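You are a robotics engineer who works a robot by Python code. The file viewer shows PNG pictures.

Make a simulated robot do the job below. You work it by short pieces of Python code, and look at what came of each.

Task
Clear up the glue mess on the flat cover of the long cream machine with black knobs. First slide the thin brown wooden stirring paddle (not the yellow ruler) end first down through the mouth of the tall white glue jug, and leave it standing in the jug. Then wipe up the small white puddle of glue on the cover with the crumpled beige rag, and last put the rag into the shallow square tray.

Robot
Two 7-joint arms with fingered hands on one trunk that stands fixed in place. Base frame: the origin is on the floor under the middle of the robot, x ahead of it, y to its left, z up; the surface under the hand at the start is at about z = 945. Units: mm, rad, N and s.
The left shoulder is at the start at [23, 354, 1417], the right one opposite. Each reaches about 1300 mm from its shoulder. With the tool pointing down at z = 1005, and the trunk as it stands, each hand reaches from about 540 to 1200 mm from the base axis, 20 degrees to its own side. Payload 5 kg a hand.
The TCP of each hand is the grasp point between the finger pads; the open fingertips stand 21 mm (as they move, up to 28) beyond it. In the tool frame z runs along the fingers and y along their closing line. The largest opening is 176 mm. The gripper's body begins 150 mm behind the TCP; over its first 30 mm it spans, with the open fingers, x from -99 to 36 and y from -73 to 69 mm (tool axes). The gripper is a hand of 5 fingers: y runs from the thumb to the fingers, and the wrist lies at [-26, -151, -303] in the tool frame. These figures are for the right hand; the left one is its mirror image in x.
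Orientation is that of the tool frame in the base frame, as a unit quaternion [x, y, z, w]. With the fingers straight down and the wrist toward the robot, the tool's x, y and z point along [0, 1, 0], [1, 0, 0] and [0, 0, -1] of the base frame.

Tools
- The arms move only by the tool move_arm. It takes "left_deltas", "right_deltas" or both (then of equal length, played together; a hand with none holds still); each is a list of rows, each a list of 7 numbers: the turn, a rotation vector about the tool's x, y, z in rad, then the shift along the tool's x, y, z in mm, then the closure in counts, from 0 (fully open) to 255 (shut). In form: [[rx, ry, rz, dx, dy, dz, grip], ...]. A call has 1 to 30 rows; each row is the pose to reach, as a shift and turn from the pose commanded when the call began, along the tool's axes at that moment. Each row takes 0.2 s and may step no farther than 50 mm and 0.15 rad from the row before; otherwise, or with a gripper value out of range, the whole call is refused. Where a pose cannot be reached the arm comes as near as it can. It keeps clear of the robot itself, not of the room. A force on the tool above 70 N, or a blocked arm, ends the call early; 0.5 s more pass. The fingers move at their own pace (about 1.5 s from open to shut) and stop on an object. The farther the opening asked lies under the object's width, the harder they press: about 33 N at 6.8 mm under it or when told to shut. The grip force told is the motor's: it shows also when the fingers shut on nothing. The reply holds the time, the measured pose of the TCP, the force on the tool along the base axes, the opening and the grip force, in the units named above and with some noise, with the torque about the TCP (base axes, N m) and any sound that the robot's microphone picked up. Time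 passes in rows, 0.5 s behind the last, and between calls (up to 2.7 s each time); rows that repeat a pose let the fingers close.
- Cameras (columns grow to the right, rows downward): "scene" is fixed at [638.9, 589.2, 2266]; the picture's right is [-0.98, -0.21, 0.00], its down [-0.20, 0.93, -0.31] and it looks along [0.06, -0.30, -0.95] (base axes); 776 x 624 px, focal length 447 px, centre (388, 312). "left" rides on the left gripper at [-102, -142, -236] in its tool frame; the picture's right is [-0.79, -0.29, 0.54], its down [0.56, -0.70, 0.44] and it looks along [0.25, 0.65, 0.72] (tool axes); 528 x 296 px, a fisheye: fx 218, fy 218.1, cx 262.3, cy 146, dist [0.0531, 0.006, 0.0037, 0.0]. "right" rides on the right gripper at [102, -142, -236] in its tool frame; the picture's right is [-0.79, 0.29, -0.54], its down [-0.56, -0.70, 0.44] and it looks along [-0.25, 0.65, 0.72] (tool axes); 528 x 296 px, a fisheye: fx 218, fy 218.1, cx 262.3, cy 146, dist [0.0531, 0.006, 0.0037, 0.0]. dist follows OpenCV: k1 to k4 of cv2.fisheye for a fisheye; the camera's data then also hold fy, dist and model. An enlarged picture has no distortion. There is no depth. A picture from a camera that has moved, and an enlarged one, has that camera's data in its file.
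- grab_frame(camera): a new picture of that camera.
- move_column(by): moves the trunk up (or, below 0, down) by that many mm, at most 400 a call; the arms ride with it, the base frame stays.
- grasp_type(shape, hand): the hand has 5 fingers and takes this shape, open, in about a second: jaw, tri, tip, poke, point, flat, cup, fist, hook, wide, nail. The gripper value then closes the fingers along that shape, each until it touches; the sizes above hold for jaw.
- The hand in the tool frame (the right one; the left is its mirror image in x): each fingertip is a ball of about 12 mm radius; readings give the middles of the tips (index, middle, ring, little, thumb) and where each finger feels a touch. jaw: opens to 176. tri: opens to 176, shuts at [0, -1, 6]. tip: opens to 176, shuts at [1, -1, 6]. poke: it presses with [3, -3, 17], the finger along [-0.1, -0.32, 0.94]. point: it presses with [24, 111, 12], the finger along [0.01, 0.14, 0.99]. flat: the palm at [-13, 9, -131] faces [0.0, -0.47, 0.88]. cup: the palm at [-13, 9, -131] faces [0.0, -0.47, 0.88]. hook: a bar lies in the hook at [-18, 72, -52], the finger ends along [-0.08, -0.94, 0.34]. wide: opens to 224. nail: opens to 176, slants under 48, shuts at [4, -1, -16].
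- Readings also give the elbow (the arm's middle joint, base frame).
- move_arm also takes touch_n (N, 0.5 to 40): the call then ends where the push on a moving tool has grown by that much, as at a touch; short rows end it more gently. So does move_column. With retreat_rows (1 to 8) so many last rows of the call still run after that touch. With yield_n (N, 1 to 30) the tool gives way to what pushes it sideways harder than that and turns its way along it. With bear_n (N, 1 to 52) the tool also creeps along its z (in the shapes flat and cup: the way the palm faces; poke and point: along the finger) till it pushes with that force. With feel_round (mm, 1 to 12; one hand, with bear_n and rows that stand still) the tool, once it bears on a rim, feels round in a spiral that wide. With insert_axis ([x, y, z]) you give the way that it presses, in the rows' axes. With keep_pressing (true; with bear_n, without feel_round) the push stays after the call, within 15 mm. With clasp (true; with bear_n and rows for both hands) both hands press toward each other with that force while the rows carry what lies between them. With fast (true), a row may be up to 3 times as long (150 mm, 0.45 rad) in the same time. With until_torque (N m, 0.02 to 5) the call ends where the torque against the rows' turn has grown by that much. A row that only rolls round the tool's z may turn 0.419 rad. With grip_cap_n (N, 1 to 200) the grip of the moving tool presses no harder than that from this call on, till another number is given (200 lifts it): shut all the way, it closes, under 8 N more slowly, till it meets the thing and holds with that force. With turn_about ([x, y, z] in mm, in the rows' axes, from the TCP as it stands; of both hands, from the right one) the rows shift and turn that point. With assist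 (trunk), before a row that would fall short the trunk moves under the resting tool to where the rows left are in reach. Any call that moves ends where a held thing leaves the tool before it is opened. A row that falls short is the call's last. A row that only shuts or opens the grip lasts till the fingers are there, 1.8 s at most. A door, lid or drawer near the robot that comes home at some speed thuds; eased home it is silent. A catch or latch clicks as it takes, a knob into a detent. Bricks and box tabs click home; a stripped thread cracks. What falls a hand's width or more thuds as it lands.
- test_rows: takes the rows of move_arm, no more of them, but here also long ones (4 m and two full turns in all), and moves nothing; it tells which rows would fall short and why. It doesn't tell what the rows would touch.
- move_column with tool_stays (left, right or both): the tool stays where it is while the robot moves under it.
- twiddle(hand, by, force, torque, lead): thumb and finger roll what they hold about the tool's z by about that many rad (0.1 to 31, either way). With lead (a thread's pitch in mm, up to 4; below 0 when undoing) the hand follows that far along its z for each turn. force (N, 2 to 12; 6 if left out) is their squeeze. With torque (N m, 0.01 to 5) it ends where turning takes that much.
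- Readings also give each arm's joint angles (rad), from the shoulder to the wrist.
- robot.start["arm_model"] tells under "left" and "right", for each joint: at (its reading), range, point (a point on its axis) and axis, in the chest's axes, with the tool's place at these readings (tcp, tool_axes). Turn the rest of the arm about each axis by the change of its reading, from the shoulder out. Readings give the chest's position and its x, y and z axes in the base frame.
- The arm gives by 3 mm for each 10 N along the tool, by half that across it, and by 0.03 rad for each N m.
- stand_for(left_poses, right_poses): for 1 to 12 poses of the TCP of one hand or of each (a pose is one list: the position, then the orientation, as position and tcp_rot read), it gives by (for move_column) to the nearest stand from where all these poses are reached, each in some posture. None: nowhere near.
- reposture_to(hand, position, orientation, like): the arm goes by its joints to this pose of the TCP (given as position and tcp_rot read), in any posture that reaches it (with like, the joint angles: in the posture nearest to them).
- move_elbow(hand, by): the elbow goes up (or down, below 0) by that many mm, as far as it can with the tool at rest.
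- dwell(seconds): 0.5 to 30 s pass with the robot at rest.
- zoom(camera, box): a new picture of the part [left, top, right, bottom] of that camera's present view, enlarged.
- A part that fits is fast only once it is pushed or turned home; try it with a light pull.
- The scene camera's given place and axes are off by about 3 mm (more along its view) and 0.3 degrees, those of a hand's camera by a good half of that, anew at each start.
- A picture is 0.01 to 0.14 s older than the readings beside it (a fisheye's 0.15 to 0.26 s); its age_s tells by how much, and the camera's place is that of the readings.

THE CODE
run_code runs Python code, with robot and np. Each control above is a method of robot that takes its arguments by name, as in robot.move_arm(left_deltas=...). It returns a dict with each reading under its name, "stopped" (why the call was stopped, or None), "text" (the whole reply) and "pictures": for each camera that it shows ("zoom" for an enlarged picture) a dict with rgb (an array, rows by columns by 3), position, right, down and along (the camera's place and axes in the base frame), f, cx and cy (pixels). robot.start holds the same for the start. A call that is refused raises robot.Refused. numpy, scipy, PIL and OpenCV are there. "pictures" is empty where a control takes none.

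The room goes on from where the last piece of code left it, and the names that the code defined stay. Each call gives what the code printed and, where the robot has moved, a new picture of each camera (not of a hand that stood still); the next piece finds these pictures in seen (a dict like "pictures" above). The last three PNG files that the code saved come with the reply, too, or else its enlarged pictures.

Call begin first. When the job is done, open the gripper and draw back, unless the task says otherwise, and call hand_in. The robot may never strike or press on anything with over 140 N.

Request:
begin()

```text
The code runs in /workdir/runs/start0.
clock: 0.0
left_position: [786.9, 497.1, 1344.5]
left_tcp_rot: [0.708, 0.707, 0.0, -0.001]
left_force: [-0.5, -0.2, -0.3]
left_torque: [0.03, 0.02, 0.0]
left_finger_gap: 175.7
left_grip_force: 0.1
left_shape: jaw
left_fingertips: [[-10.7, 99.5, 6.2], [19.3, 100.0, 6.6], [47.8, 101.2, -0.3], [74.8, 98.1, -31.2], [-0.5, -101.6, 3.4]]
left_joint angles: [1.25, 0.881, -0.56, 1.791, 1.037, -1.806, 0.536]
left_elbow: [348.9, 726.2, 1338.3]
right_position: [914.2, -225.3, 1374.0]
right_tcp_rot: [0.706, 0.708, -0.001, 0.001]
right_force: [0.6, 0.7, -0.5]
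right_torque: [0.02, 0.07, -0.04]
right_finger_gap: 175.7
right_grip_force: 0.1
right_shape: jaw
right_fingertips: [[11.3, 99.7, 5.9], [-18.8, 100.1, 6.1], [-47.8, 100.7, 0.2], [-74.9, 97.8, -31.9], [-0.1, -100.6, 4.3]]
right_joint angles: [1.738, 0.522, -1.241, 1.435, -2.009, 1.569, -2.302]
right_elbow: [467.4, -571.9, 1499.1]
trunk travel left (down, up): [-575.0, 226.0]
chest position: [24.1, -0.3, 1417.2]
chest axes: [[0.9996, 0.0, -0.0273], [0.0, 1.0, -0.0001], [0.0273, 0.0001, 0.9996]]
at 0 s; pictures: scene, right, left
```

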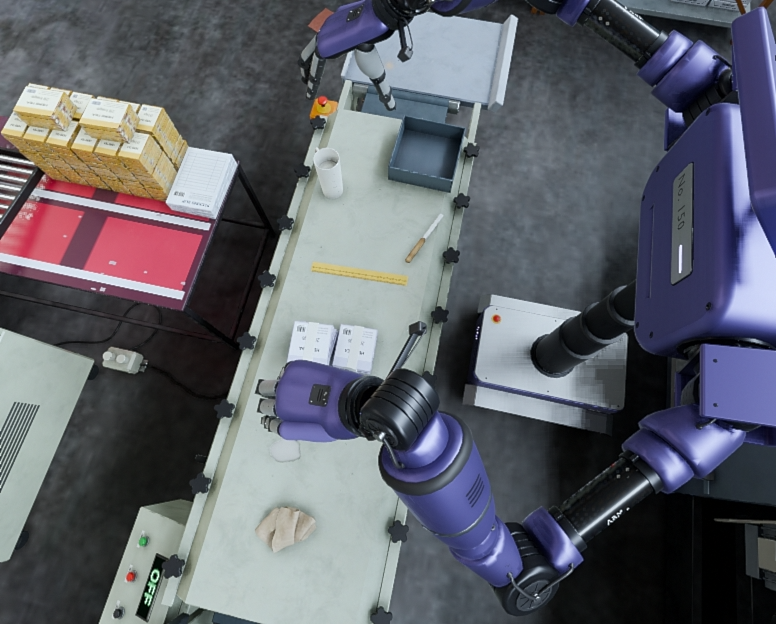

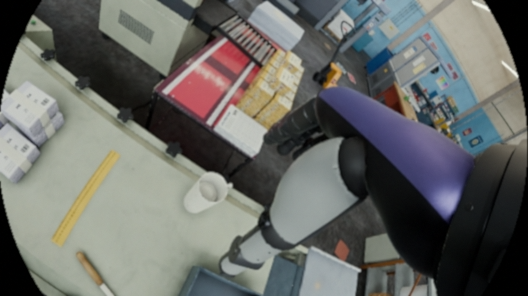

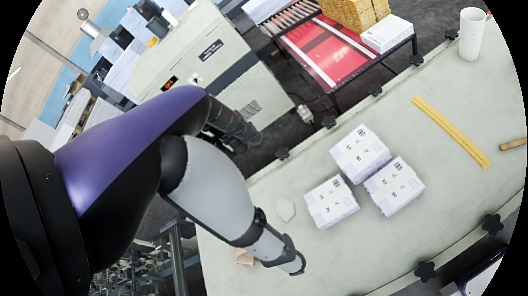

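```python
from PIL import Image
import cv2
print(robot.start.keys())
print({k:v for k,v in robot.start['pictures']['scene'].items() if k!='rgb'})
def save(p,name,scale=1):
    im=Image.fromarray(p['rgb'])
    if scale!=1: im=im.resize((int(im.width*scale),int(im.height*scale)),Image.LANCZOS)
    im.save(name)
z1=robot.zoom(camera='scene',box=[290,100,490,300])['pictures']['zoom']
z2=robot.zoom(camera='scene',box=[200,400,400,600])['pictures']['zoom']
z3=robot.zoom(camera='scene',box=[380,200,470,290])['pictures']['zoom']
print({k:v for k,v in z1.items() if k!='rgb'}, z1['rgb'].shape)
save(z1,'a.png');save(z2,'b.png');save(z3,'c.png')
```

```text
dict_keys(['stopped', 'text', 'clock', 'left_position', 'left_tcp_rot', 'left_force', 'left_torque', 'left_finger_gap', 'left_grip_force', 'left_shape', 'left_fingertips', 'left_joint angles', 'left_elbow', 'right_position', 'right_tcp_rot', 'right_force', 'right_torque', 'right_finger_gap', 'right_grip_force', 'right_shape', 'right_fingertips', 'right_joint angles', 'right_elbow', 'trunk travel left (down, up)', 'chest position', 'chest axes', 'pictures', 'arm_model'])
{'position': array([ 638.9,  589.2, 2266. ]), 'right': array([-0.9776, -0.2103,  0.    ]), 'down': array([-0.2001,  0.9302, -0.3079]), 'along': array([ 0.0647, -0.301 , -0.9514]), 'f': 446.9, 'cx': 388.0, 'cy': 312.0, 'age_s': 0.106}
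{'position': array([ 638.9,  589.2, 2266. ]), 'right': array([-0.9776, -0.2103,  0.    ]), 'down': array([-0.2001,  0.9302, -0.3079]), 'along': array([ 0.0647, -0.301 , -0.9514]), 'f': 1394.4, 'cx': 381.8, 'cy': 661.4, 'age_s': 0.106} (624, 776, 3)
at 0 s; pictures: a.png, b.png, c.png
```

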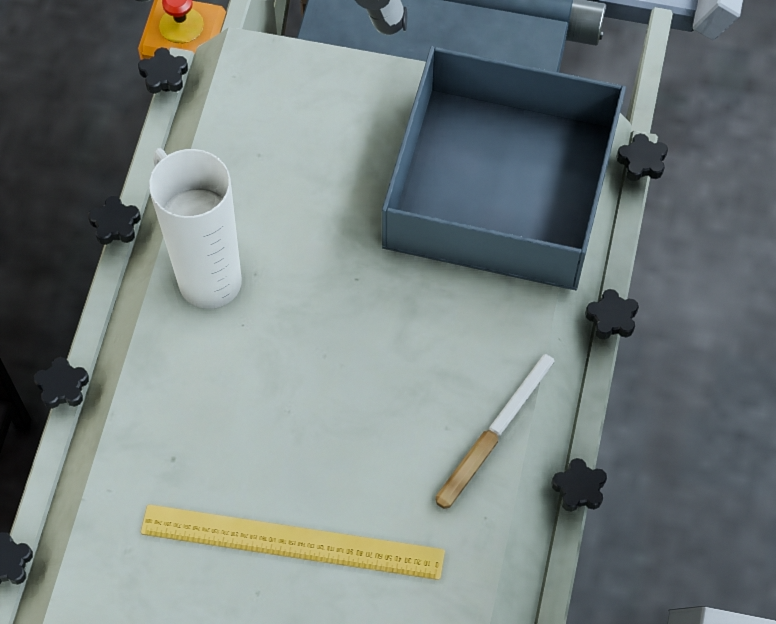

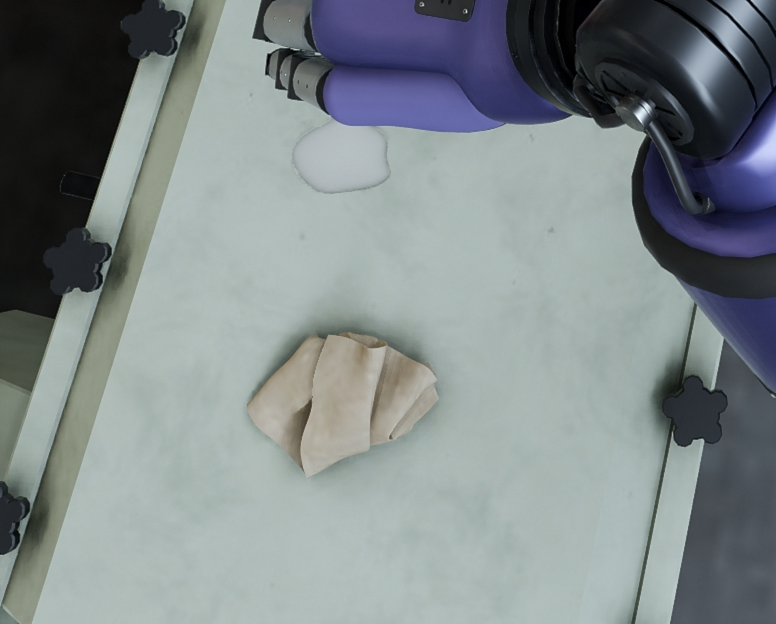

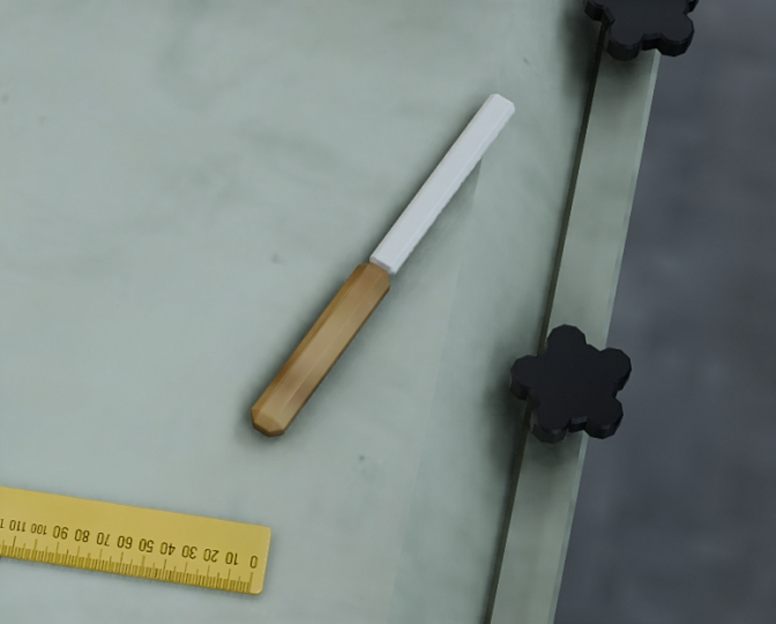

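```python
from scipy.spatial.transform import Rotation as Rot
np.set_printoptions(precision=1,suppress=True,linewidth=160)
def ray(p,u,v):
    if 'dist' in p and p.get('dist') is not None and p.get('model','')!='' and np.any(np.array(p['dist'])!=0):
        K=np.array([[p['f'],0,p['cx']],[0,p.get('fy',p['f']),p['cy']],[0,0,1.]])
        x=(u-p['cx'])/p['f']; y=(v-p['cy'])/p.get('fy',p['f'])
        td=np.hypot(x,y); k=p['dist']; t=td
        for _ in range(30):
            f=t*(1+k[0]*t**2+k[1]*t**4+k[2]*t**6+k[3]*t**8)-td
            df=1+3*k[0]*t**2+5*k[1]*t**4+7*k[2]*t**6+9*k[3]*t**8
            t-=f/df
        s=np.sin(t)/max(td,1e-9)
        d=np.array([x*s,y*s,np.cos(t)])
    else:
        d=np.array([(u-p['cx'])/p['f'],(v-p['cy'])/p['f'],1.])
    w=d[0]*np.array(p['right'])+d[1]*np.array(p['down'])+d[2]*np.array(p['along'])
    return np.array(p['position'],float),w/np.linalg.norm(w)
def onz(p,u,v,z):
    o,d=ray(p,u,v); return o+d*(z-o[2])/d[2]
def proj(p,X):
    X=np.array(X,float)-p['position']
    c=np.array([X@p['right'],X@p['down'],X@p['along']])
    if p.get('dist') is not None and np.any(np.array(p['dist'])!=0):
        r=np.hypot(c[0],c[1]); t=np.arctan2(r,c[2]); k=p['dist']
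        td=t*(1+k[0]*t**2+k[1]*t**4+k[2]*t**6+k[3]*t**8)
        return np.array([p['cx']+p['f']*td*c[0]/r,p['cy']+p.get('fy',p['f'])*td*c[1]/r])
    return np.array([p['cx']+p['f']*c[0]/c[2],p['cy']+p['f']*c[1]/c[2]])
def tri(*obs):
    A=np.zeros((3,3));b=np.zeros(3);rs=[]
    for p,u,v in obs:
        o,d=ray(p,u,v);M=np.eye(3)-np.outer(d,d);A+=M;b+=M@o;rs.append((o,M))
    X=np.linalg.solve(A,b)
    return X,[round(float(np.linalg.norm(M@(X-o))),1) for o,M in rs]
S0=robot.start['pictures']
print({k:v for k,v in S0['left'].items() if k!='rgb'})
print('handle end',onz(z3,264,424,955),'joint',onz(z3,382,268,955),'tip',onz(z3,506,100,950))
print('ruler',onz(z1,145,520,947),onz(z1,443,563,947))
print('puddle',onz(z2,340,157,945),onz(z2,293,157,945),onz(z2,390,160,945),onz(z2,340,193,945))
print('rag',onz(z2,345,395,965),onz(z2,248,407,950),onz(z2,437,390,950),onz(z2,308,476,950),onz(z2,340,333,950))
print('jug base',onz(z1,211,281,945))
for uv in [(384,248),(576,289)]: print('tray bottom',onz(z1,*uv,945))
zl=robot.zoom(camera='left',box=[380,0,528,180])['pictures']['zoom']
zr=robot.zoom(camera='right',box=[40,140,290,296])['pictures']['zoom']
zl2=robot.zoom(camera='left',box=[210,100,440,290])['pictures']['zoom']
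save(zl,'a.png');save(zr,'b.png');save(zl2,'c.png')
print(robot.start['arm_model'])
```

```text
{'position': array([ 646.6,  395.6, 1580.2]), 'right': array([-0.3, -0.8, -0.5]), 'down': array([-0.7,  0.6, -0.4]), 'along': array([ 0.6,  0.3, -0.7]), 'f': 218.0, 'cx': 262.3, 'cy': 146.0, 'fy': 218.1, 'dist': array([0.1, 0. , 0. , 0. ]), 'model': 'fisheye', 'age_s': 0.223}
handle end [704.2  -5.7 955. ] joint [665.8 -95.7 955. ] tip [ 624.4 -198.9  950. ]
ruler [998.7  73.7 947. ] [689.9  55.9 947. ]
puddle [927.8 634.1 945. ] [969.4 643.  945. ] [882.9 627.1 945. ] [919.2 663.8 945. ]
rag [865.3 818.3 965. ] [946.5 847.4 950. ] [791.7 800.6 950. ] [881.1 887.5 950. ] [885.8 774.7 950. ]
jug base [1002.9 -216.4  945. ]
tray bottom [ 827.  -297.1  945. ]
tray bottom [ 611.5 -290.4  945. ]
{'left': {'at': [1.25035, 0.88174, -0.5606, 1.78984, 1.03655, -1.80694, 0.53582], 'range': [[-1.15192, 2.96706], [-0.40143, 2.56563], [-2.56563, 2.56563], [0.03491, 2.51327], [-2.86234, 2.86234], [-2.00713, 2.00713], [-3.00197, 3.00197]], 'point': [[-0.7, 268.3, 0.2], [-0.7, 354.0, 0.2], [90.1, 469.6, -28.5], [325.7, 726.9, -70.2], [426.2, 678.5, 33.0], [582.6, 522.5, 255.2], [617.4, 522.6, 212.7]], 'axis': [[0.0, -1.0, -0.0001], [0.3011, -0.0001, 0.9536], [-0.6063, -0.7719, 0.1913], [0.4633, -0.5384, -0.7039], [-0.4991, 0.4978, -0.7093], [-0.3944, -0.8593, -0.3256], [-0.6334, -0.0025, 0.7738]], 'slides': [False, False, False, False, False, False, False], 'tcp': [745.4, 497.1, -41.2], 'tool_axes': [[-0.0008, 1.0, 0.0025], [0.9992, 0.0007, 0.0402], [0.0402, 0.0026, -0.9992]]}, 'right': {'at': [1.73765, 0.52203, -1.2411, 1.43379, -2.00887, 1.56853, -2.30244], 'range': [[-1.15192, 2.96706], [-0.40143, 2.56563], [-2.56563, 2.56563], [0.03491, 2.51327], [-2.86234, 2.86234], [-2.00713, 2.00713],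 [-3.00197, 3.00197]], 'point': [[-0.7, -268.5, 0.1], [-0.7, -354.2, 0.1], [126.9, -428.9, 23.6], [439.8, -573.0, 93.1], [545.2, -485.6, 158.8], [707.6, -252.3, 290.8], [742.5, -252.4, 248.3]], 'axis': [[0.0, -1.0, -0.0001], [0.1805, 0.0001, -0.9836], [0.8525, -0.4987, 0.1565], [-0.3296, -0.2806, 0.9015], [0.5182, 0.7443, 0.4212], [-0.5748, 0.6678, -0.4729], [0.6344, -0.0013, -0.773]], 'slides': [False, False, False, False, False, False, False], 'tcp': [870.7, -226.5, -5.4], 'tool_axes': [[0.0005, 1.0, -0.0013], [0.9991, -0.0004, 0.0415], [0.0415, -0.0013, -0.9991]]}}
at 0 s; pictures: a.png, b.png, c.png
```

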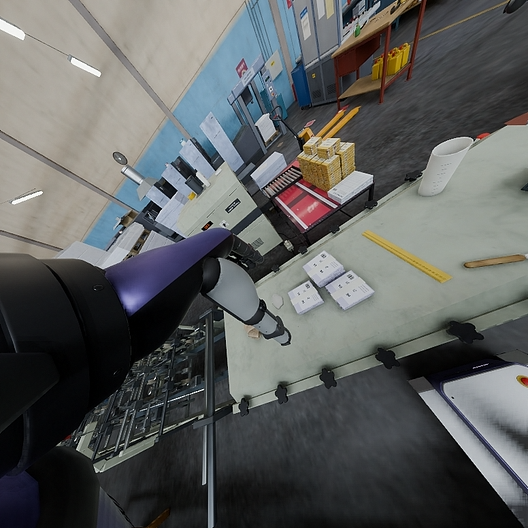

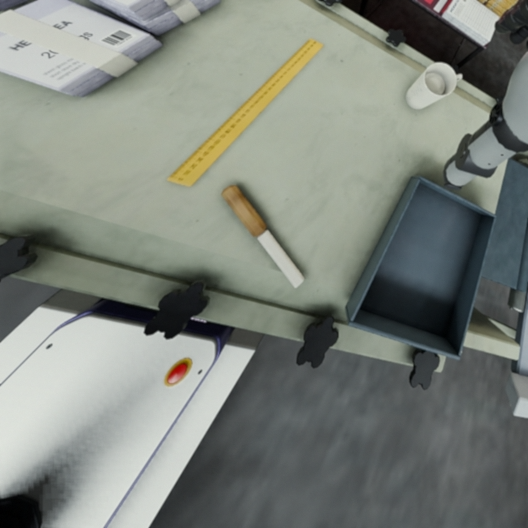

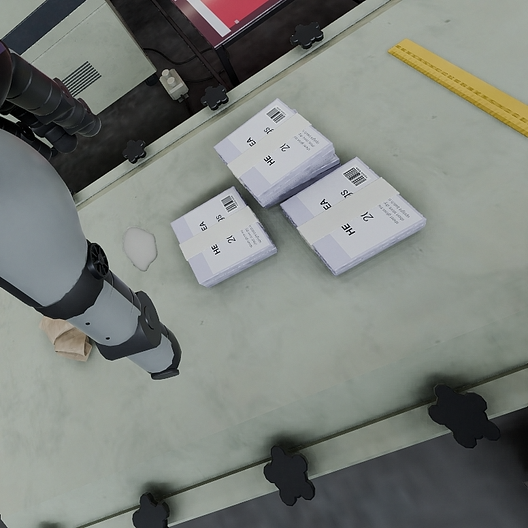

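```python
np.set_printoptions(precision=3,suppress=True,linewidth=160)
def Z(cam,box): return robot.zoom(camera=cam,box=[int(b) for b in box])['pictures']['zoom']
ja=Z('scene',[290,135,370,205]); jb=Z('right',[170,160,245,225]); jc=Z('left',[445,0,505,65])
save(ja,'a.png');save(jb,'b.png');save(jc,'c.png')
for j in (ja,jb,jc): print({k:v for k,v in j.items() if k!='rgb'})
```

```text
{'position': array([ 638.9,  589.2, 2266. ]), 'right': array([-0.978, -0.21 ,  0.   ]), 'down': array([-0.2  ,  0.93 , -0.308]), 'along': array([ 0.065, -0.301, -0.951]), 'f': 3984.0, 'cx': 905.0, 'cy': 1577.8, 'age_s': 0.106}
{'position': array([ 771.5, -122.8, 1610.4]), 'right': array([ 0.287, -0.79 ,  0.541]), 'down': array([-0.703, -0.557, -0.442]), 'along': array([ 0.651, -0.254, -0.716]), 'f': 1374.5, 'cx': 637.3, 'cy': -53.0, 'age_s': 0.252}
{'position': array([ 646.6,  395.6, 1580.2]), 'right': array([-0.287, -0.79 , -0.542]), 'down': array([-0.704,  0.558, -0.439]), 'along': array([ 0.649,  0.256, -0.717]), 'f': 318.4, 'cx': -155.0, 'cy': 682.7, 'age_s': 0.223}
at 0 s; pictures: a.png, b.png, c.png
```

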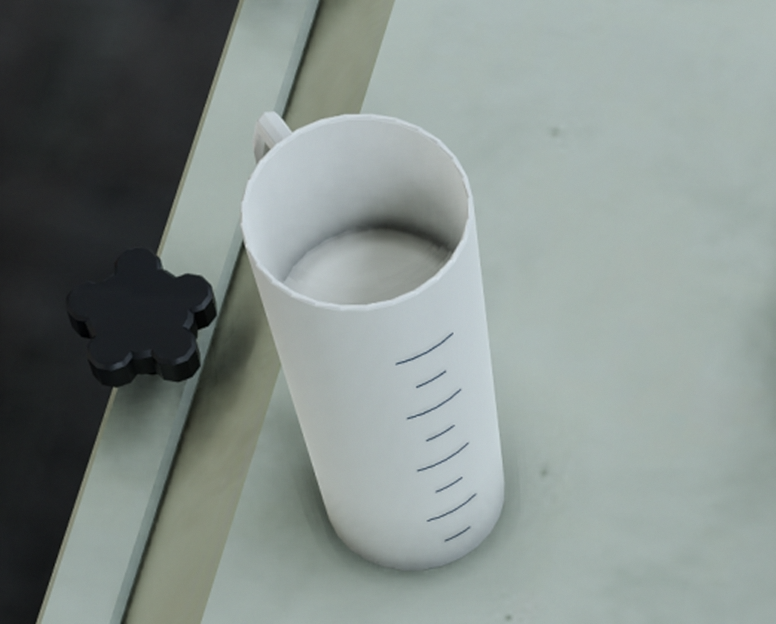

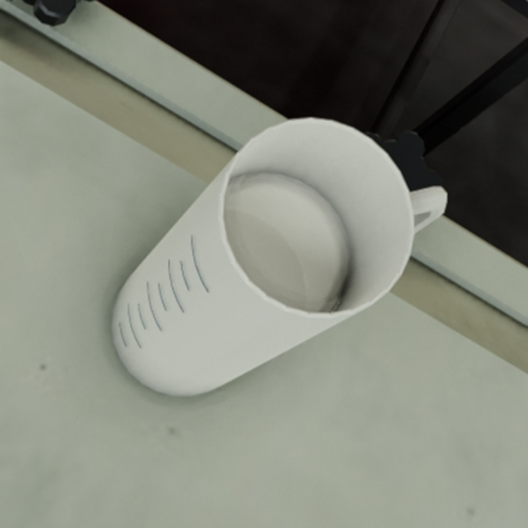

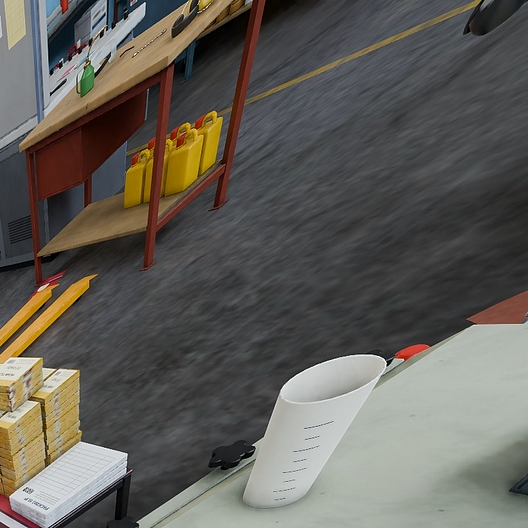

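```python
from scipy.optimize import least_squares
rimA=[(243,213),(255,170),(290,134),(330,118),(370,114),(420,128),(455,158),(472,200),(465,240),(440,274),(400,297),(350,307),(305,301),(268,277),(250,248)]
rimB=[(219,205),(226,168),(250,139),(285,121),(315,117),(355,128),(390,156),(411,195),(414,235),(403,272),(380,298),(345,315),(310,316),(270,300),(238,270),(222,235)]
rimC=[(280,392),(290,379),(315,365),(345,356),(370,354),(386,361),(378,376),(355,391),(325,401),(297,404)]
def res(q):
    r=[]
    for p,pts in ((ja,rimA),(jb,rimB),(jc,rimC)):
        for u,v in pts:
            X=onz(p,u,v,q[2]); r.append(np.hypot(X[0]-q[0],X[1]-q[1])-q[3])
    return r
s=least_squares(res,[1000,-216,1100,40]);print(s.x,np.round(s.fun,1))
# specks on the cover
print(tri((ja,545,471),(jb,172,431)), tri((ja,509,617),(jb,43,367)), tri((ja,555,132),(jb,471,511)))
print('ruler',tri((z1,141,534),(zr,308,39)),tri((z1,148,505),(zr,323,42)),tri((z1,445,550),(zr,190,186)),tri((z1,441,579),(zr,167,178)))
print('paddle',tri((z3,264,424),(zr,229,190)),tri((z3,382,268),(zr,263,235)),tri((z3,506,100),(zr,300,284)))
print('tray',tri((z1,386,208),(zr,415,176)),tri((z1,585,251),(zr,347,323)),tri((z1,626,87),(zr,459,358)),tri((z1,432,47),(zr,494,216)))
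pa=Z('right',[70,245,125,296]); save(pa,'a.png')
pb=Z('left',[490,125,528,165]); save(pb,'b.png')
```

```text
[1008.328 -216.841 1115.735   39.601] [-5.2 -5.8 -5.2 -4.2 -2.4 -0.1  2.1  4.2  4.8  4.6  3.2  2.   1.1 -1.3 -3.7 -2.7 -1.3 -0.9  0.2  1.5  2.6  3.3  3.6  2.9  2.4  1.2  0.  -1.2 -2.6 -3.  -3.
  3.3  3.5  2.8  1.1 -0.7 -2.6 -4.3 -2.2 -0.2  2.1]
(array([ 961.484, -237.836,  942.585]), [3.6, 3.6]) (array([ 959.817, -173.145,  941.975]), [3.7, 3.7]) (array([ 994.514, -389.755,  942.98 ]), [3.9, 3.9])
ruler (array([1000.324,   89.264,  946.886]), [1.6, 1.6]) (array([1004.234,   58.429,  954.817]), [6.1, 6.1]) (array([693.894,  39.995, 941.555]), [3.1, 3.1]) (array([692.831,  73.017, 943.296]), [4.4, 4.4])
paddle (array([706.469, -10.354, 943.739]), [1.7, 1.7]) (array([ 667.773, -102.347,  941.087]), [1.8, 1.8]) (array([ 626.223, -202.202,  942.616]), [2.2, 2.2])
tray (array([ 825.912, -283.375, 1036.057]), [3.8, 3.8]) (array([ 614.213, -291.957, 1009.81 ]), [3.4, 3.4]) (array([ 602.36 , -528.68 ,  985.788]), [1.4, 1.4]) (array([ 822.385, -514.377, 1012.069]), [2.7, 2.7])
at 0 s; pictures: a.png, b.png
```

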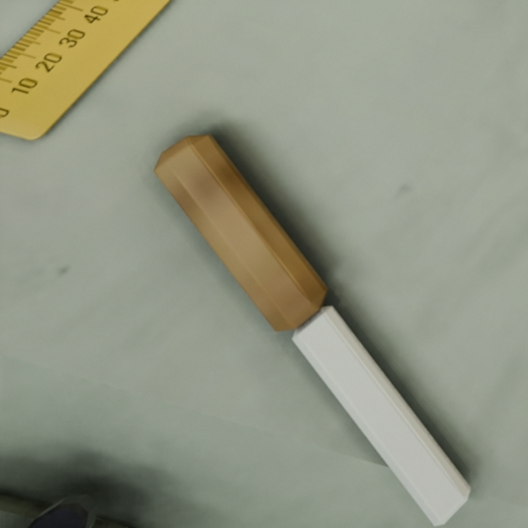

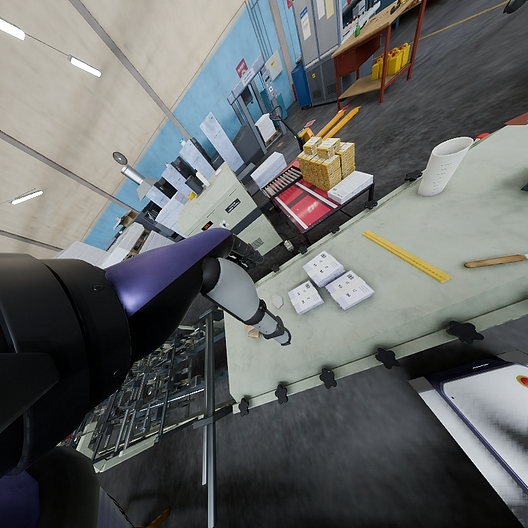

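```python
ST=dict(robot.start)
GR={'left':0,'right':0}
def upd(r):
    for k,v in r.items():
        if k!='pictures': ST[k]=v
    return r
def pose(h): return np.array(ST[h+'_position'],float),Rot.from_quat(ST[h+'_tcp_rot'])
def show(h,r=None):
    p,R=pose(h)
    print(h,'t',ST['clock'],'p',np.round(p,1),'F',ST[h+'_force'],'T',ST[h+'_torque'],'gap',ST[h+'_finger_gap'],'gf',ST[h+'_grip_force'],'stop',ST['stopped'])
def rows_to(h,wps,grip=None,smm=40,srad=0.12,hold=0):
    p0,R0=pose(h); g=GR[h] if grip is None else grip
    rows=[];pc,Rc=p0,R0
    for P,R in wps:
        P=np.array(P,float); R=Rc if R is None else R
        rv=(Rc.inv()*R).as_rotvec()
        n=max(1,int(np.ceil(max(np.linalg.norm(P-pc)/smm,np.linalg.norm(rv)/srad))))
        for i in range(1,n+1):
            Ri=Rc*Rot.from_rotvec(rv*i/n); Pi=pc+(P-pc)*i/n
            rows.append([float(x) for x in list((R0.inv()*Ri).as_rotvec())+list(R0.inv().apply(Pi-p0))]+[g])
        pc,Rc=P,R
    rows+= [rows[-1]]*hold
    return rows
def go(h,wps,grip=None,smm=40,srad=0.12,hold=1,quiet=False,**kw):
    rows=rows_to(h,wps,grip,smm,srad,hold)
    assert len(rows)<=30,len(rows)
    r=upd(robot.move_arm(**{h+'_deltas':rows},**kw))
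    if grip is not None: GR[h]=grip
    if not quiet: show(h)
    return r
def test(h,wps,**kw):
    rows=rows_to(h,wps,None,kw.get('smm',50),kw.get('srad',0.15))
    if len(rows)>30: rows=rows_to(h,wps,None,150,0.4)
    print(robot.test_rows(**{h+'_deltas':rows})['text'])
def RfromAxes(y,z):
    y=np.array(y,float);z=np.array(z,float);z/=np.linalg.norm(z);y-=z*(y@z);y/=np.linalg.norm(y)
    return Rot.from_matrix(np.column_stack([np.cross(y,z),y,z]))
RD=RfromAxes([1,0,0],[0,0,-1])
def Rz(d): return Rot.from_euler('z',d,degrees=True)
for sh in ('tri','nail','tip'):
    r=upd(robot.grasp_type(shape=sh,hand='right')); print(sh,r['right_fingertips'],r['right_finger_gap'])
p,R=pose('right')
r=go('right',[(p,R)],grip=215,hold=3); print(r['text'])
```

```text
tri [[14.9, 98.8, 6.1], [-14.9, 99.4, 7.2], [-44.2, -14.0, -89.1], [-63.3, -15.5, -99.3], [-0.1, -100.6, 4.3]] 174.4
nail [[-0.6, 99.9, 5.3], [-16.0, -6.1, -74.6], [-44.0, -13.3, -95.5], [-64.2, -14.3, -108.1], [0.1, -101.1, 3.7]] 169.0
tip [[0.1, 99.0, 5.1], [-15.2, -7.0, -81.5], [-44.0, -13.3, -95.5], [-64.2, -14.3, -108.1], [0.1, -101.1, 3.7]] 169.0
right t 7.2 p [ 912.8 -226.2 1376. ] F [-0.4, 0.3, 1.1] T [-0.01, 0.02, 0.01] gap 27.5 gf 0.0 stop None
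clock: 7.2
left_position: [786.4, 496.8, 1344.5]
left_tcp_rot: [0.708, 0.707, 0.0, -0.002]
left_force: [0.1, 0.3, -0.1]
left_mean force: [-0.06, 0.04, 0.09]
left_torque: [0.02, 0.0, 0.02]
left_finger_gap: 175.7
left_grip_force: 0.2
left_shape: jaw
left_fingertips: [[-10.7, 99.5, 6.2], [19.3, 100.0, 6.6], [47.8, 101.2, -0.3], [74.8, 98.1, -31.2], [-0.5, -101.6, 3.4]]
left_joint angles: [1.251, 0.881, -0.562, 1.789, 1.037, -1.808, 0.536]
left_elbow: [348.9, 726.2, 1338.3]
right_position: [912.8, -226.2, 1376.0]
right_tcp_rot: [0.707, 0.707, -0.001, 0.001]
right_force: [-0.4, 0.3, 1.1]
right_mean force: [0.07, 0.11, -0.05]
right_torque: [-0.01, 0.02, 0.01]
right_finger_gap: 27.5
right_grip_force: 0.0
right_shape: tip
right_fingertips: [[1.8, 25.4, 6.7], [-15.2, -6.8, -81.9], [-43.6, -13.1, -96.4], [-64.2, -14.3, -108.1], [0.7, -27.8, 5.3]]
right_joint angles: [1.738, 0.525, -1.241, 1.442, -2.009, 1.571, -2.299]
right_elbow: [462.7, -572.9, 1495.5]
right joints allow a turn about the tool's z of: [1.571, -0.524]
trunk travel left (down, up): [-575.0, 226.0]
chest position: [23.6, -0.5, 1417.3]
chest axes: [[0.9996, 0.0, -0.027], [0.0, 1.0, 0.0], [0.027, 0.0, 0.9996]]
at 7 s; pictures: scene, right
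```

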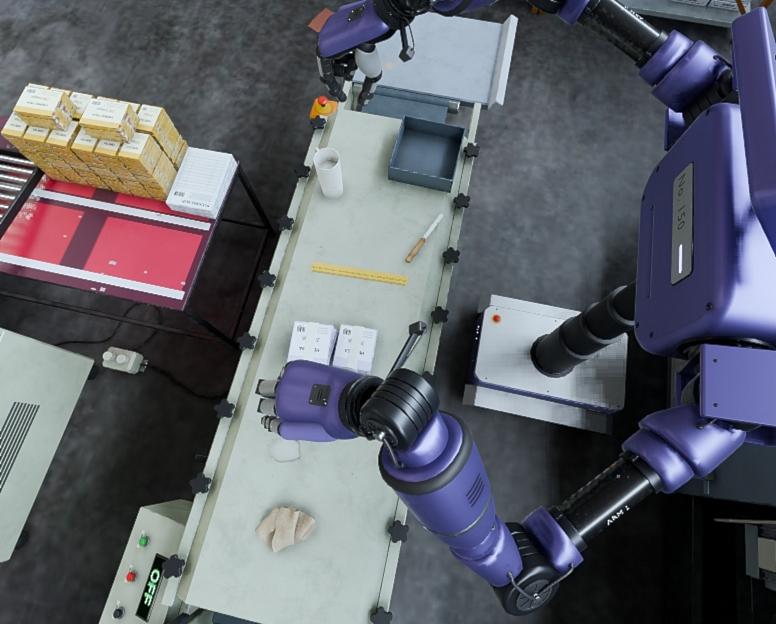

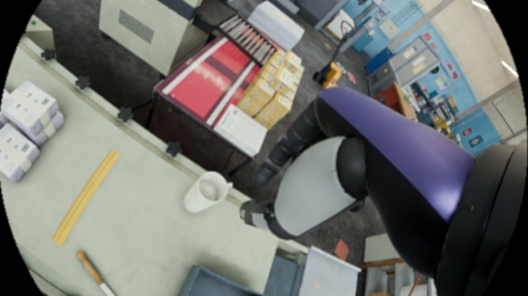

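```python
R1=Rz(-22.6)*RD
test('right',[([720,-90,1200],R1),([700,-60,1090],R1)])
r=go('right',[([720,-90,1200],R1),([700,-60,1090],R1)],grip=170,hold=2)
print(r['right_joint angles'],r['right_elbow'])
def ZP(cam,P,w=40,h=None):
    p=robot.grab_frame(camera=cam)['pictures'][cam]
    u,v=proj(p,P); h=w if h is None else h
    H,W=p['rgb'].shape[:2]
    return Z(cam,[max(0,u-w),max(0,v-h),min(W,u+w),min(H,v+h)])
pa=ZP('right',[668,-100,950],55); save(pa,'a.png')
pb=ZP('right',[690,-50,950],28); save(pb,'b.png')
```

```text
every row is in reach
right fingertips at the last pose, as now bent (base frame): [[723.0, -69.0, 1082.0], [688.0, -72.0, 1171.0], [671.0, -95.0, 1186.0], [662.0, -114.0, 1197.0], [674.0, -49.0, 1084.0]]
right t 10.2 p [ 698.9  -61.5 1091.4] F [-0.1, -0.7, -1.0] T [0.06, -0.02, -0.02] gap 59.1 gf 0.1 stop None
[1.669, 0.339, -1.693, 1.944, -2.135, 1.723, -1.157] [504.7, -486.7, 1456.7]
at 10 s; pictures: scene, right, a.png, b.png
```

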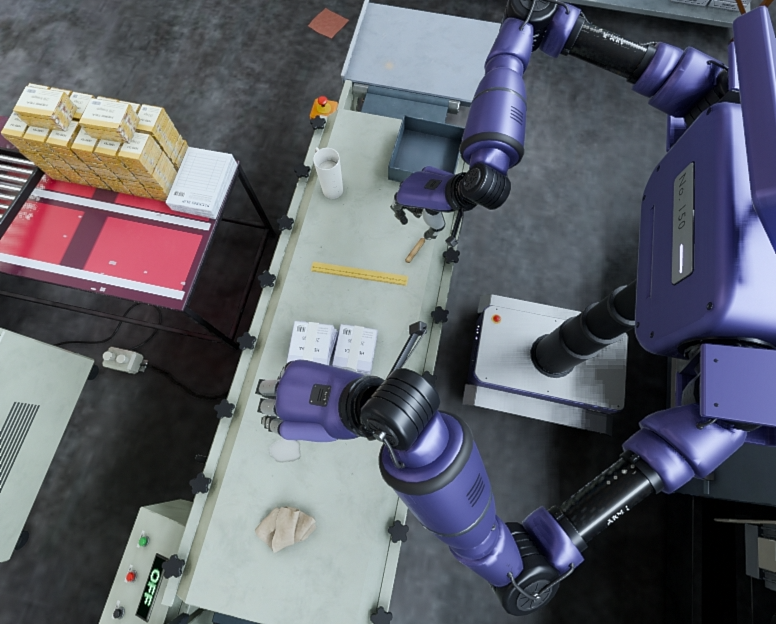

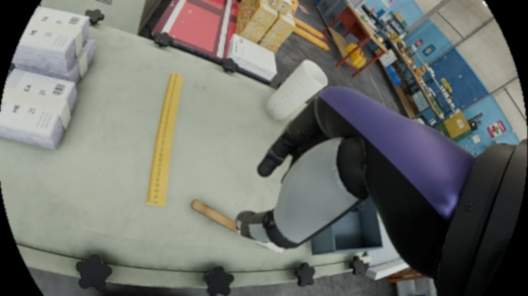

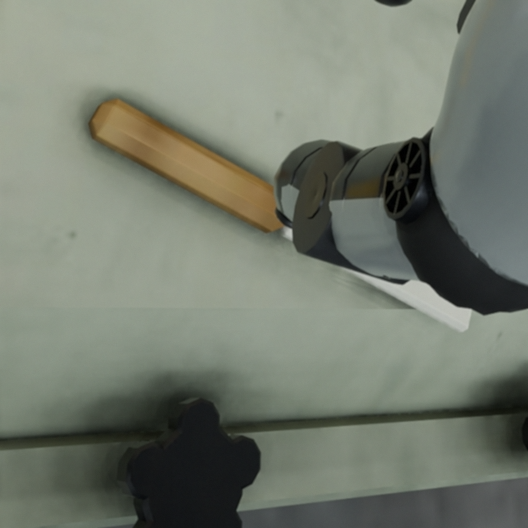

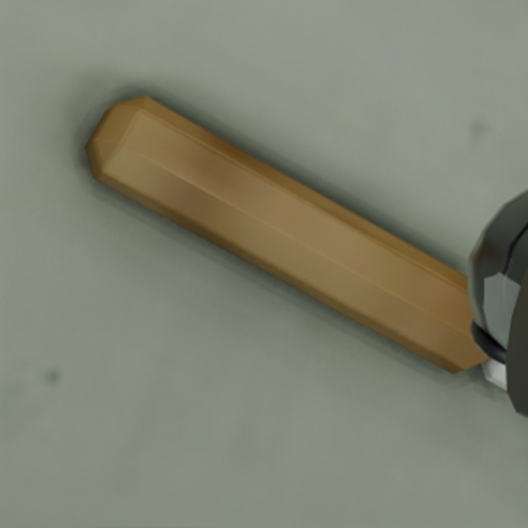

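```python
print('specks',tri((pb,53,376),(Z('scene',[380,200,470,290]) if False else z3,361,458)))
pa0=None
a=np.array([-0.385,-0.923,0]);a/=np.linalg.norm(a)
yv=np.array([-a[1],a[0],0.])
print(yv)
def Rg(th): 
    t=np.radians(th); return RfromAxes(yv,np.cos(t)*np.array([0,0,-1.])+np.sin(t)*a)
def Rf(th,psi):
    t=np.radians(th);s=np.radians(psi);h=np.array([np.cos(s),np.sin(s),0])
    return RfromAxes([h[1],-h[0],0],np.cos(t)*h+np.sin(t)*np.array([0,0,-1.]))
for th in (20,30,40):
    print('th',th)
    test('right',[([700,-25,1030],Rg(th)),([700,-25,955],Rg(th))])
    for psi in (30,50,67):
        test('right',[([700,-25,1030],Rg(th)),([700,-25,955],Rg(th)),([700,-25,1200],Rg(th)),([850,-150,1360],Rf(th,psi)),([1008,-217,1360],Rf(th,psi)),([1008,-217,1140],Rf(th,psi))])
```

```text
specks (array([660.005,  -4.243, 946.678]), [3.3, 3.3])
[ 0.923 -0.385  0.   ]
th 20
every row is in reach
right fingertips at the last pose, as now bent (base frame): [[739.0, -42.0, 946.0], [701.0, -9.0, 1035.0], [686.0, -25.0, 1058.0], [679.0, -40.0, 1076.0], [661.0, -9.0, 948.0]]
every row is in reach
right fingertips at the last pose, as now bent (base frame): [[1036.0, -248.0, 1136.0], [935.0, -251.0, 1152.0], [911.0, -257.0, 1131.0], [895.0, -265.0, 1115.0], [992.0, -176.0, 1136.0]]
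right hand would fall short: row 29, 30 (row 29: joint 5 at its end (1 is at the shoulder); short by 41.0 mm and 0.0 rad; another posture of the arm reaches the last pose; with assist the robot looks for a place from which the rows are in reach)
right fingertips at the last pose, as now bent (base frame): [[1046.0, -237.0, 1136.0], [952.0, -274.0, 1152.0], [931.0, -288.0, 1131.0], [919.0, -301.0, 1115.0], [979.0, -184.0, 1136.0]]
every row is in reach
right fingertips at the last pose, as now bent (base frame): [[1050.0, -225.0, 1136.0], [972.0, -288.0, 1152.0], [956.0, -308.0, 1131.0], [948.0, -323.0, 1115.0], [971.0, -194.0, 1136.0]]
th 30
every row is in reach
right fingertips at the last pose, as now bent (base frame): [[738.0, -43.0, 947.0], [706.0, 4.0, 1031.0], [693.0, -8.0, 1058.0], [687.0, -20.0, 1078.0], [660.0, -10.0, 948.0]]
every row is in reach
right fingertips at the last pose, as now bent (base frame): [[1035.0, -248.0, 1135.0], [938.0, -249.0, 1166.0], [911.0, -257.0, 1149.0], [894.0, -266.0, 1137.0], [991.0, -176.0, 1136.0]]
every row is in reach
right fingertips at the last pose, as now bent (base frame): [[1045.0, -237.0, 1135.0], [954.0, -271.0, 1166.0], [932.0, -288.0, 1149.0], [918.0, -302.0, 1137.0], [979.0, -184.0, 1136.0]]
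every row is in reach
right fingertips at the last pose, as now bent (base frame): [[1050.0, -226.0, 1135.0], [973.0, -285.0, 1166.0], [956.0, -307.0, 1150.0], [947.0, -325.0, 1137.0], [971.0, -194.0, 1136.0]]
th 40
every row is in reach
right fingertips at the last pose, as now bent (base frame): [[738.0, -44.0, 947.0], [711.0, 17.0, 1025.0], [700.0, 8.0, 1054.0], [696.0, 0.0, 1076.0], [660.0, -10.0, 949.0]]
every row is in reach
right fingertips at the last pose, as now bent (base frame): [[1035.0, -249.0, 1134.0], [943.0, -246.0, 1179.0], [914.0, -255.0, 1168.0], [895.0, -265.0, 1159.0], [991.0, -176.0, 1135.0]]
every row is in reach
right fingertips at the last pose, as now bent (base frame): [[1045.0, -238.0, 1134.0], [958.0, -267.0, 1179.0], [934.0, -285.0, 1168.0], [919.0, -301.0, 1159.0], [979.0, -185.0, 1135.0]]
every row is in reach
right fingertips at the last pose, as now bent (base frame): [[1050.0, -227.0, 1134.0], [975.0, -279.0, 1179.0], [958.0, -304.0, 1168.0], [948.0, -324.0, 1159.0], [971.0, -195.0, 1135.0]]
at 10 s; pictures: scene
```

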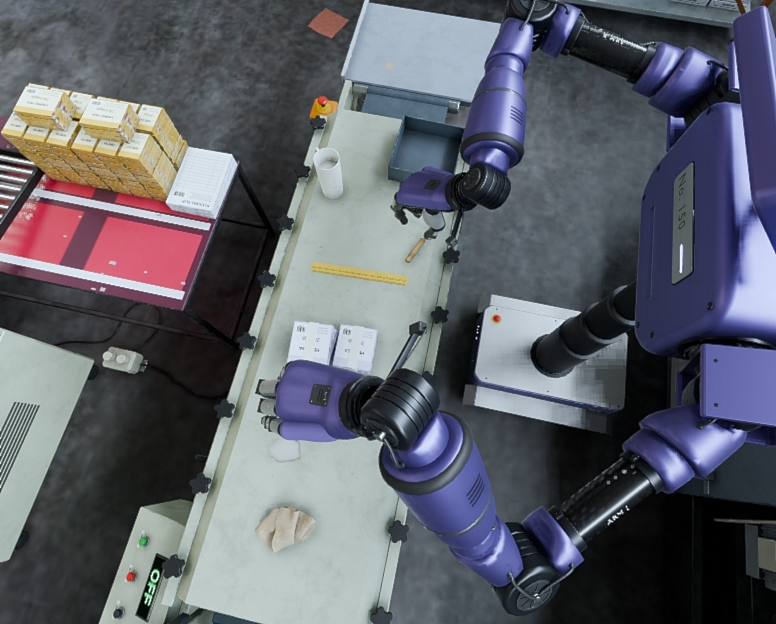

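```python
RG=Rg(30)
r=go('right',[([705,-15,1050],RG),([705,-15,1010],RG)],grip=175,hold=2)
print(r['right_joint angles'],r['right_elbow'],r['right_fingertips'])
pc=ZP('right',[690,-50,950],30); save(pc,'a.png')
pd=ZP('right',[700,-30,970],55); save(pd,'b.png')
```

```text
right t 12.3 p [ 705.6  -15.1 1009.5] F [0.2, -0.2, 0.1] T [0.07, -0.02, -0.01] gap 53.3 gf 0.0 stop None
[1.536, -0.07, -1.773, 1.401, -2.122, 1.991, -1.506] [517.6, -284.4, 1389.7] [[-0.5, 40.0, 6.9], [-15.1, -5.8, -82.3], [-41.9, -12.8, -95.7], [-64.2, -14.3, -108.1], [-0.4, -42.1, 5.5]]
at 12 s; pictures: scene, right, a.png, b.png
```

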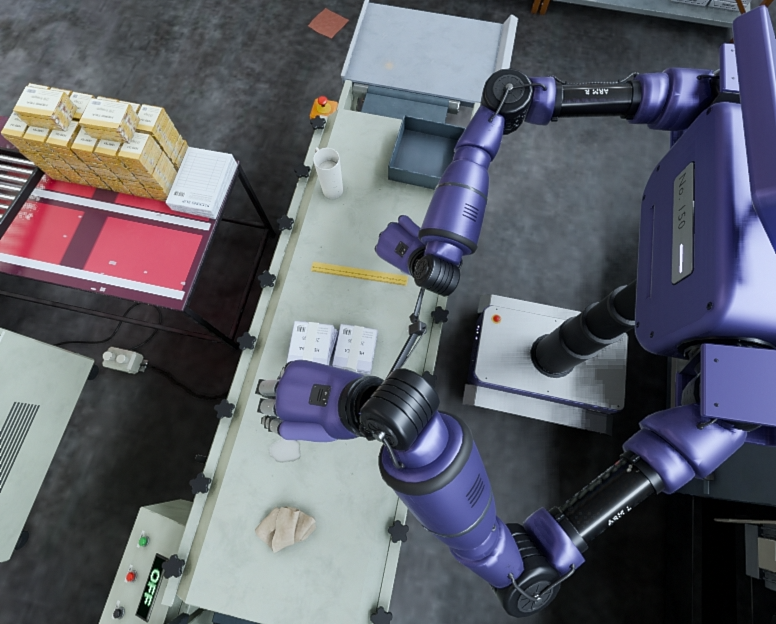

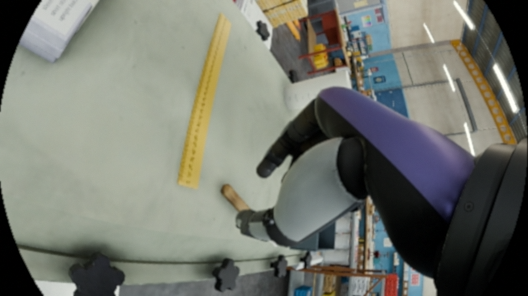

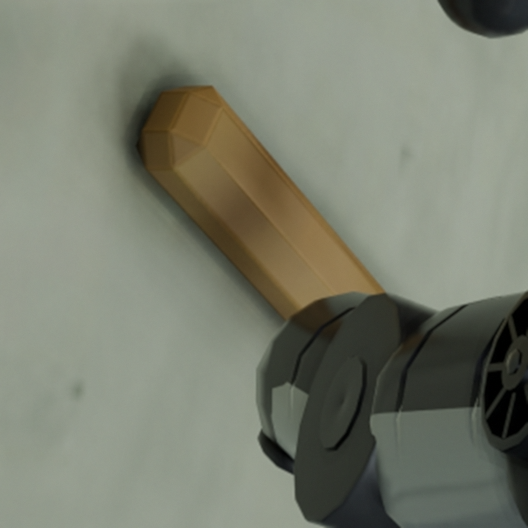

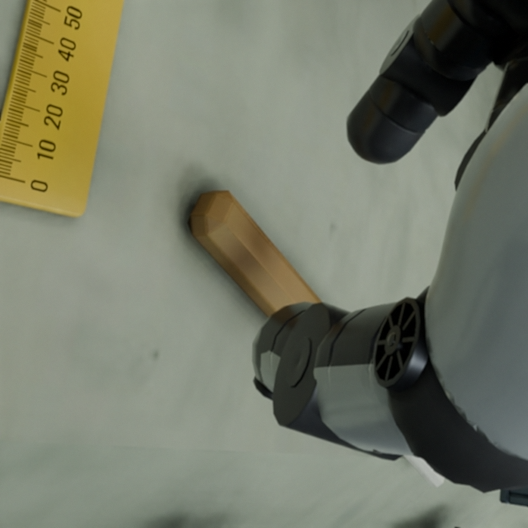

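```python
print('speck1',tri((pb,53,376),(pc,77,390)))
print('speck2',tri((pb,478,130),(pc,405,153)))
print('top ridge start',tri((pb,125,145),(pc,203,145)))
print('corner far',tri((pb,149,97),(pc,213,86)))
print('corner near',tri((pb,100,178),(pc,173,169)))
print('end',tri((pb,87,147),(pc,140,133)))
for z in (945,950,953,956,960):
    print(z,'pb edges',onz(pb,149,97,z),onz(pb,465,273,z),onz(pb,100,181,z),onz(pb,454,373,z))
    print(z,'pc edges',onz(pc,213,86,z),onz(pc,383,292,z),onz(pc,146,168,z),onz(pc,285,318,z))
print('tip',tri((pa,465,331),(zr,296,288)),tri((pa,465,331),(pd,438,487)))
```

```text
speck1 (array([662.029,  -6.243, 946.239]), [0.8, 0.8])
speck2 (array([721.281, -98.595, 945.572]), [0.6, 0.6])
top ridge start (array([704.447, -10.864, 960.782]), [0.8, 0.8])
corner far (array([716.168, -15.806, 956.689]), [0.7, 0.7])
corner near (array([698.89 ,  -7.582, 957.538]), [0.1, 0.1])
end (array([705.77 ,  -5.929, 950.287]), [1.1, 1.1])
945 pb edges [720.4   -19.186 945.   ] [688.806 -96.418 945.   ] [701.549 -10.977 945.   ] [667.182 -94.304 945.   ]
945 pc edges [719.063 -29.618 945.   ] [690.411 -97.231 945.   ] [700.331 -14.765 945.   ] [680.485 -63.257 945.   ]
950 pb edges [718.911 -17.761 950.   ] [687.731 -93.982 950.   ] [700.307  -9.658 950.   ] [666.389 -91.896 950.   ]
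950 pc edges [717.502 -23.611 950.   ] [689.513 -89.662 950.   ] [699.203  -9.101 950.   ] [679.815 -56.473 950.   ]
953 pb edges [718.018 -16.905 953.   ] [687.085 -92.52  953.   ] [699.562  -8.867 953.   ] [665.914 -90.45  953.   ]
953 pc edges [716.566 -20.006 953.   ] [688.974 -85.121 953.   ] [698.527  -5.702 953.   ] [679.414 -52.402 953.   ]
956 pb edges [717.124 -16.05  956.   ] [686.44  -91.059 956.   ] [698.816  -8.076 956.   ] [665.438 -89.005 956.   ]
956 pc edges [715.63  -16.402 956.   ] [688.434 -80.58  956.   ] [697.85   -2.304 956.   ] [679.012 -48.332 956.   ]
960 pb edges [715.933 -14.909 960.   ] [685.58 -89.11 960.  ] [697.823  -7.022 960.   ] [664.804 -87.079 960.   ]
960 pc edges [714.382 -11.596 960.   ] [687.716 -74.524 960.   ] [696.948   2.228 960.   ] [678.477 -42.904 960.   ]
tip (array([ 625.457, -197.569,  954.162]), [0.0, 0.0]) (array([ 624.867, -197.594,  953.885]), [0.6, 0.6])
at 12 s; pictures: none, as the robot has not moved
```

```python
a=np.array([-0.380,-0.925,0]);a/=np.linalg.norm(a);yv=np.array([-a[1],a[0],0.]);RG=Rg(30)
END=np.array([711,-6.5,954.])
PIN=END+17*a
T=PIN-3.25*a+1.0*yv
r=go('right',[([T[0],T[1],980],RG)],grip=180,hold=2)
print(r['right_joint angles'])
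r=go('right',[([T[0],T[1],960],RG)],smm=3,hold=0,touch_n=2.5)
print(r['text'])
pe=ZP('right',PIN,35); save(pe,'a.png')
```

```text
right t 13.3 p [708.4 -17.6 979.5] F [0.4, 0.0, -1.0] T [-0.01, 0.09, -0.06] gap 50.6 gf 0.1 stop None
[1.471, -0.061, -1.752, 1.386, -2.197, 1.993, -1.532]
right t 14.9 p [706.9 -19.6 967.3] F [-0.1, -0.5, 0.4] T [-0.02, 0.0, 0.01] gap 49.7 gf 0.0 stop stopped in row 6 (right hand): the force on the tool changed by as much as was asked; the commanded pose now lies on the row's line, as far along as the tool got
clock: 14.9
left_position: [786.3, 497.4, 1342.1]
left_tcp_rot: [0.708, 0.707, 0.0, -0.002]
left_force: [0.3, 0.1, 0.1]
left_torque: [0.03, -0.03, 0.0]
left_finger_gap: 175.8
left_grip_force: 0.0
left_shape: jaw
left_fingertips: [[-10.7, 99.5, 6.2], [19.3, 100.0, 6.6], [47.8, 101.2, -0.3], [74.8, 98.1, -31.2], [-0.5, -101.6, 3.4]]
left_joint angles: [1.251, 0.885, -0.565, 1.791, 1.038, -1.805, 0.538]
left_elbow: [347.0, 727.5, 1341.5]
right_position: [706.9, -19.6, 967.3]
right_tcp_rot: [0.802, 0.538, -0.216, 0.144]
right_force: [-0.1, -0.5, 0.4]
right_torque: [-0.02, 0.0, 0.01]
right_finger_gap: 49.7
right_grip_force: 0.0
right_shape: tip
right_fingertips: [[0.7, 38.6, 6.6], [-15.1, -5.8, -82.3], [-41.9, -12.8, -95.7], [-64.2, -14.3, -108.1], [0.0, -40.7, 5.4]]
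right_joint angles: [1.461, -0.063, -1.766, 1.382, -2.203, 1.983, -1.52]
right_elbow: [518.0, -286.2, 1350.1]
right joints allow a turn about the tool's z of: [0.698, -1.396]
trunk travel left (down, up): [-575.0, 226.0]
chest position: [24.7, -0.4, 1417.4]
chest axes: [[0.9996, 0.0, -0.0271], [0.0, 1.0, -0.0001], [0.0271, 0.0001, 0.9996]]
stopped in row 6 (right hand): the force on the tool changed by as much as was asked; the commanded pose now lies on the row's line, as far along as the tool got
at 15 s; pictures: scene, right, a.png
```

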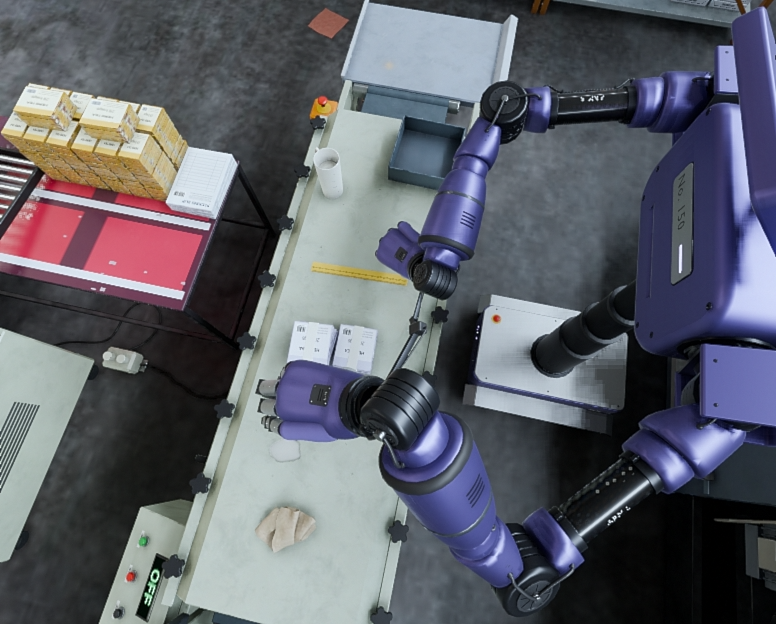

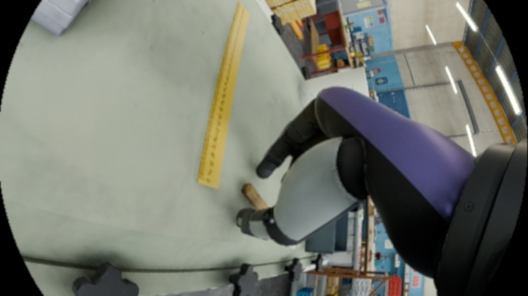

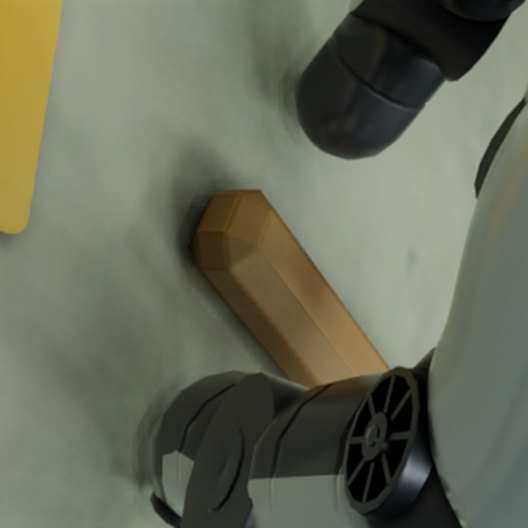

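```python
p,R=pose('right')
r=go('right',[(p+[0,0,-2],RG)],smm=1,hold=3)
print(r['right_mean force'],[l for l in r['text'].split('\n') if 'touch' in l or 'feel' in l])
p,R=pose('right')
r=go('right',[(p+[0,0,-1],RG)],smm=1,hold=3)
print(r['right_mean force'],r['right_fingertips'],[l for l in r['text'].split('\n') if 'touch' in l or 'feel' in l])
pe=ZP('right',PIN,35); save(pe,'a.png')
```

```text
right t 16.4 p [705.2 -20.6 966.4] F [0.2, 0.0, 2.7] T [-0.02, -0.02, 0.0] gap 51.7 gf 12.5 stop None
[0.47, -0.76, 3.06] ['right_touch: [[6.5, 33.9, 21.4], -, -, -, [7.2, -37.6, 20.9]]']
right t 17.3 p [706.6 -17.9 967.5] F [-0.5, 0.6, 2.3] T [0.0, 0.0, -0.03] gap 53.4 gf 0.1 stop stopped in row 2 (right hand): the held thing left the tool; the commanded pose is now the measured one
Traceback (most recent call last):
  File "code11", line 7, in <module>
    print(r['right_mean force'],r['right_fingertips'],[l for l in r['text'].split('\n') if 'touch' in l or 'feel' in l])
          ~^^^^^^^^^^^^^^^^^^^^
KeyError: 'right_mean force'
at 17 s; pictures: scene, right
```

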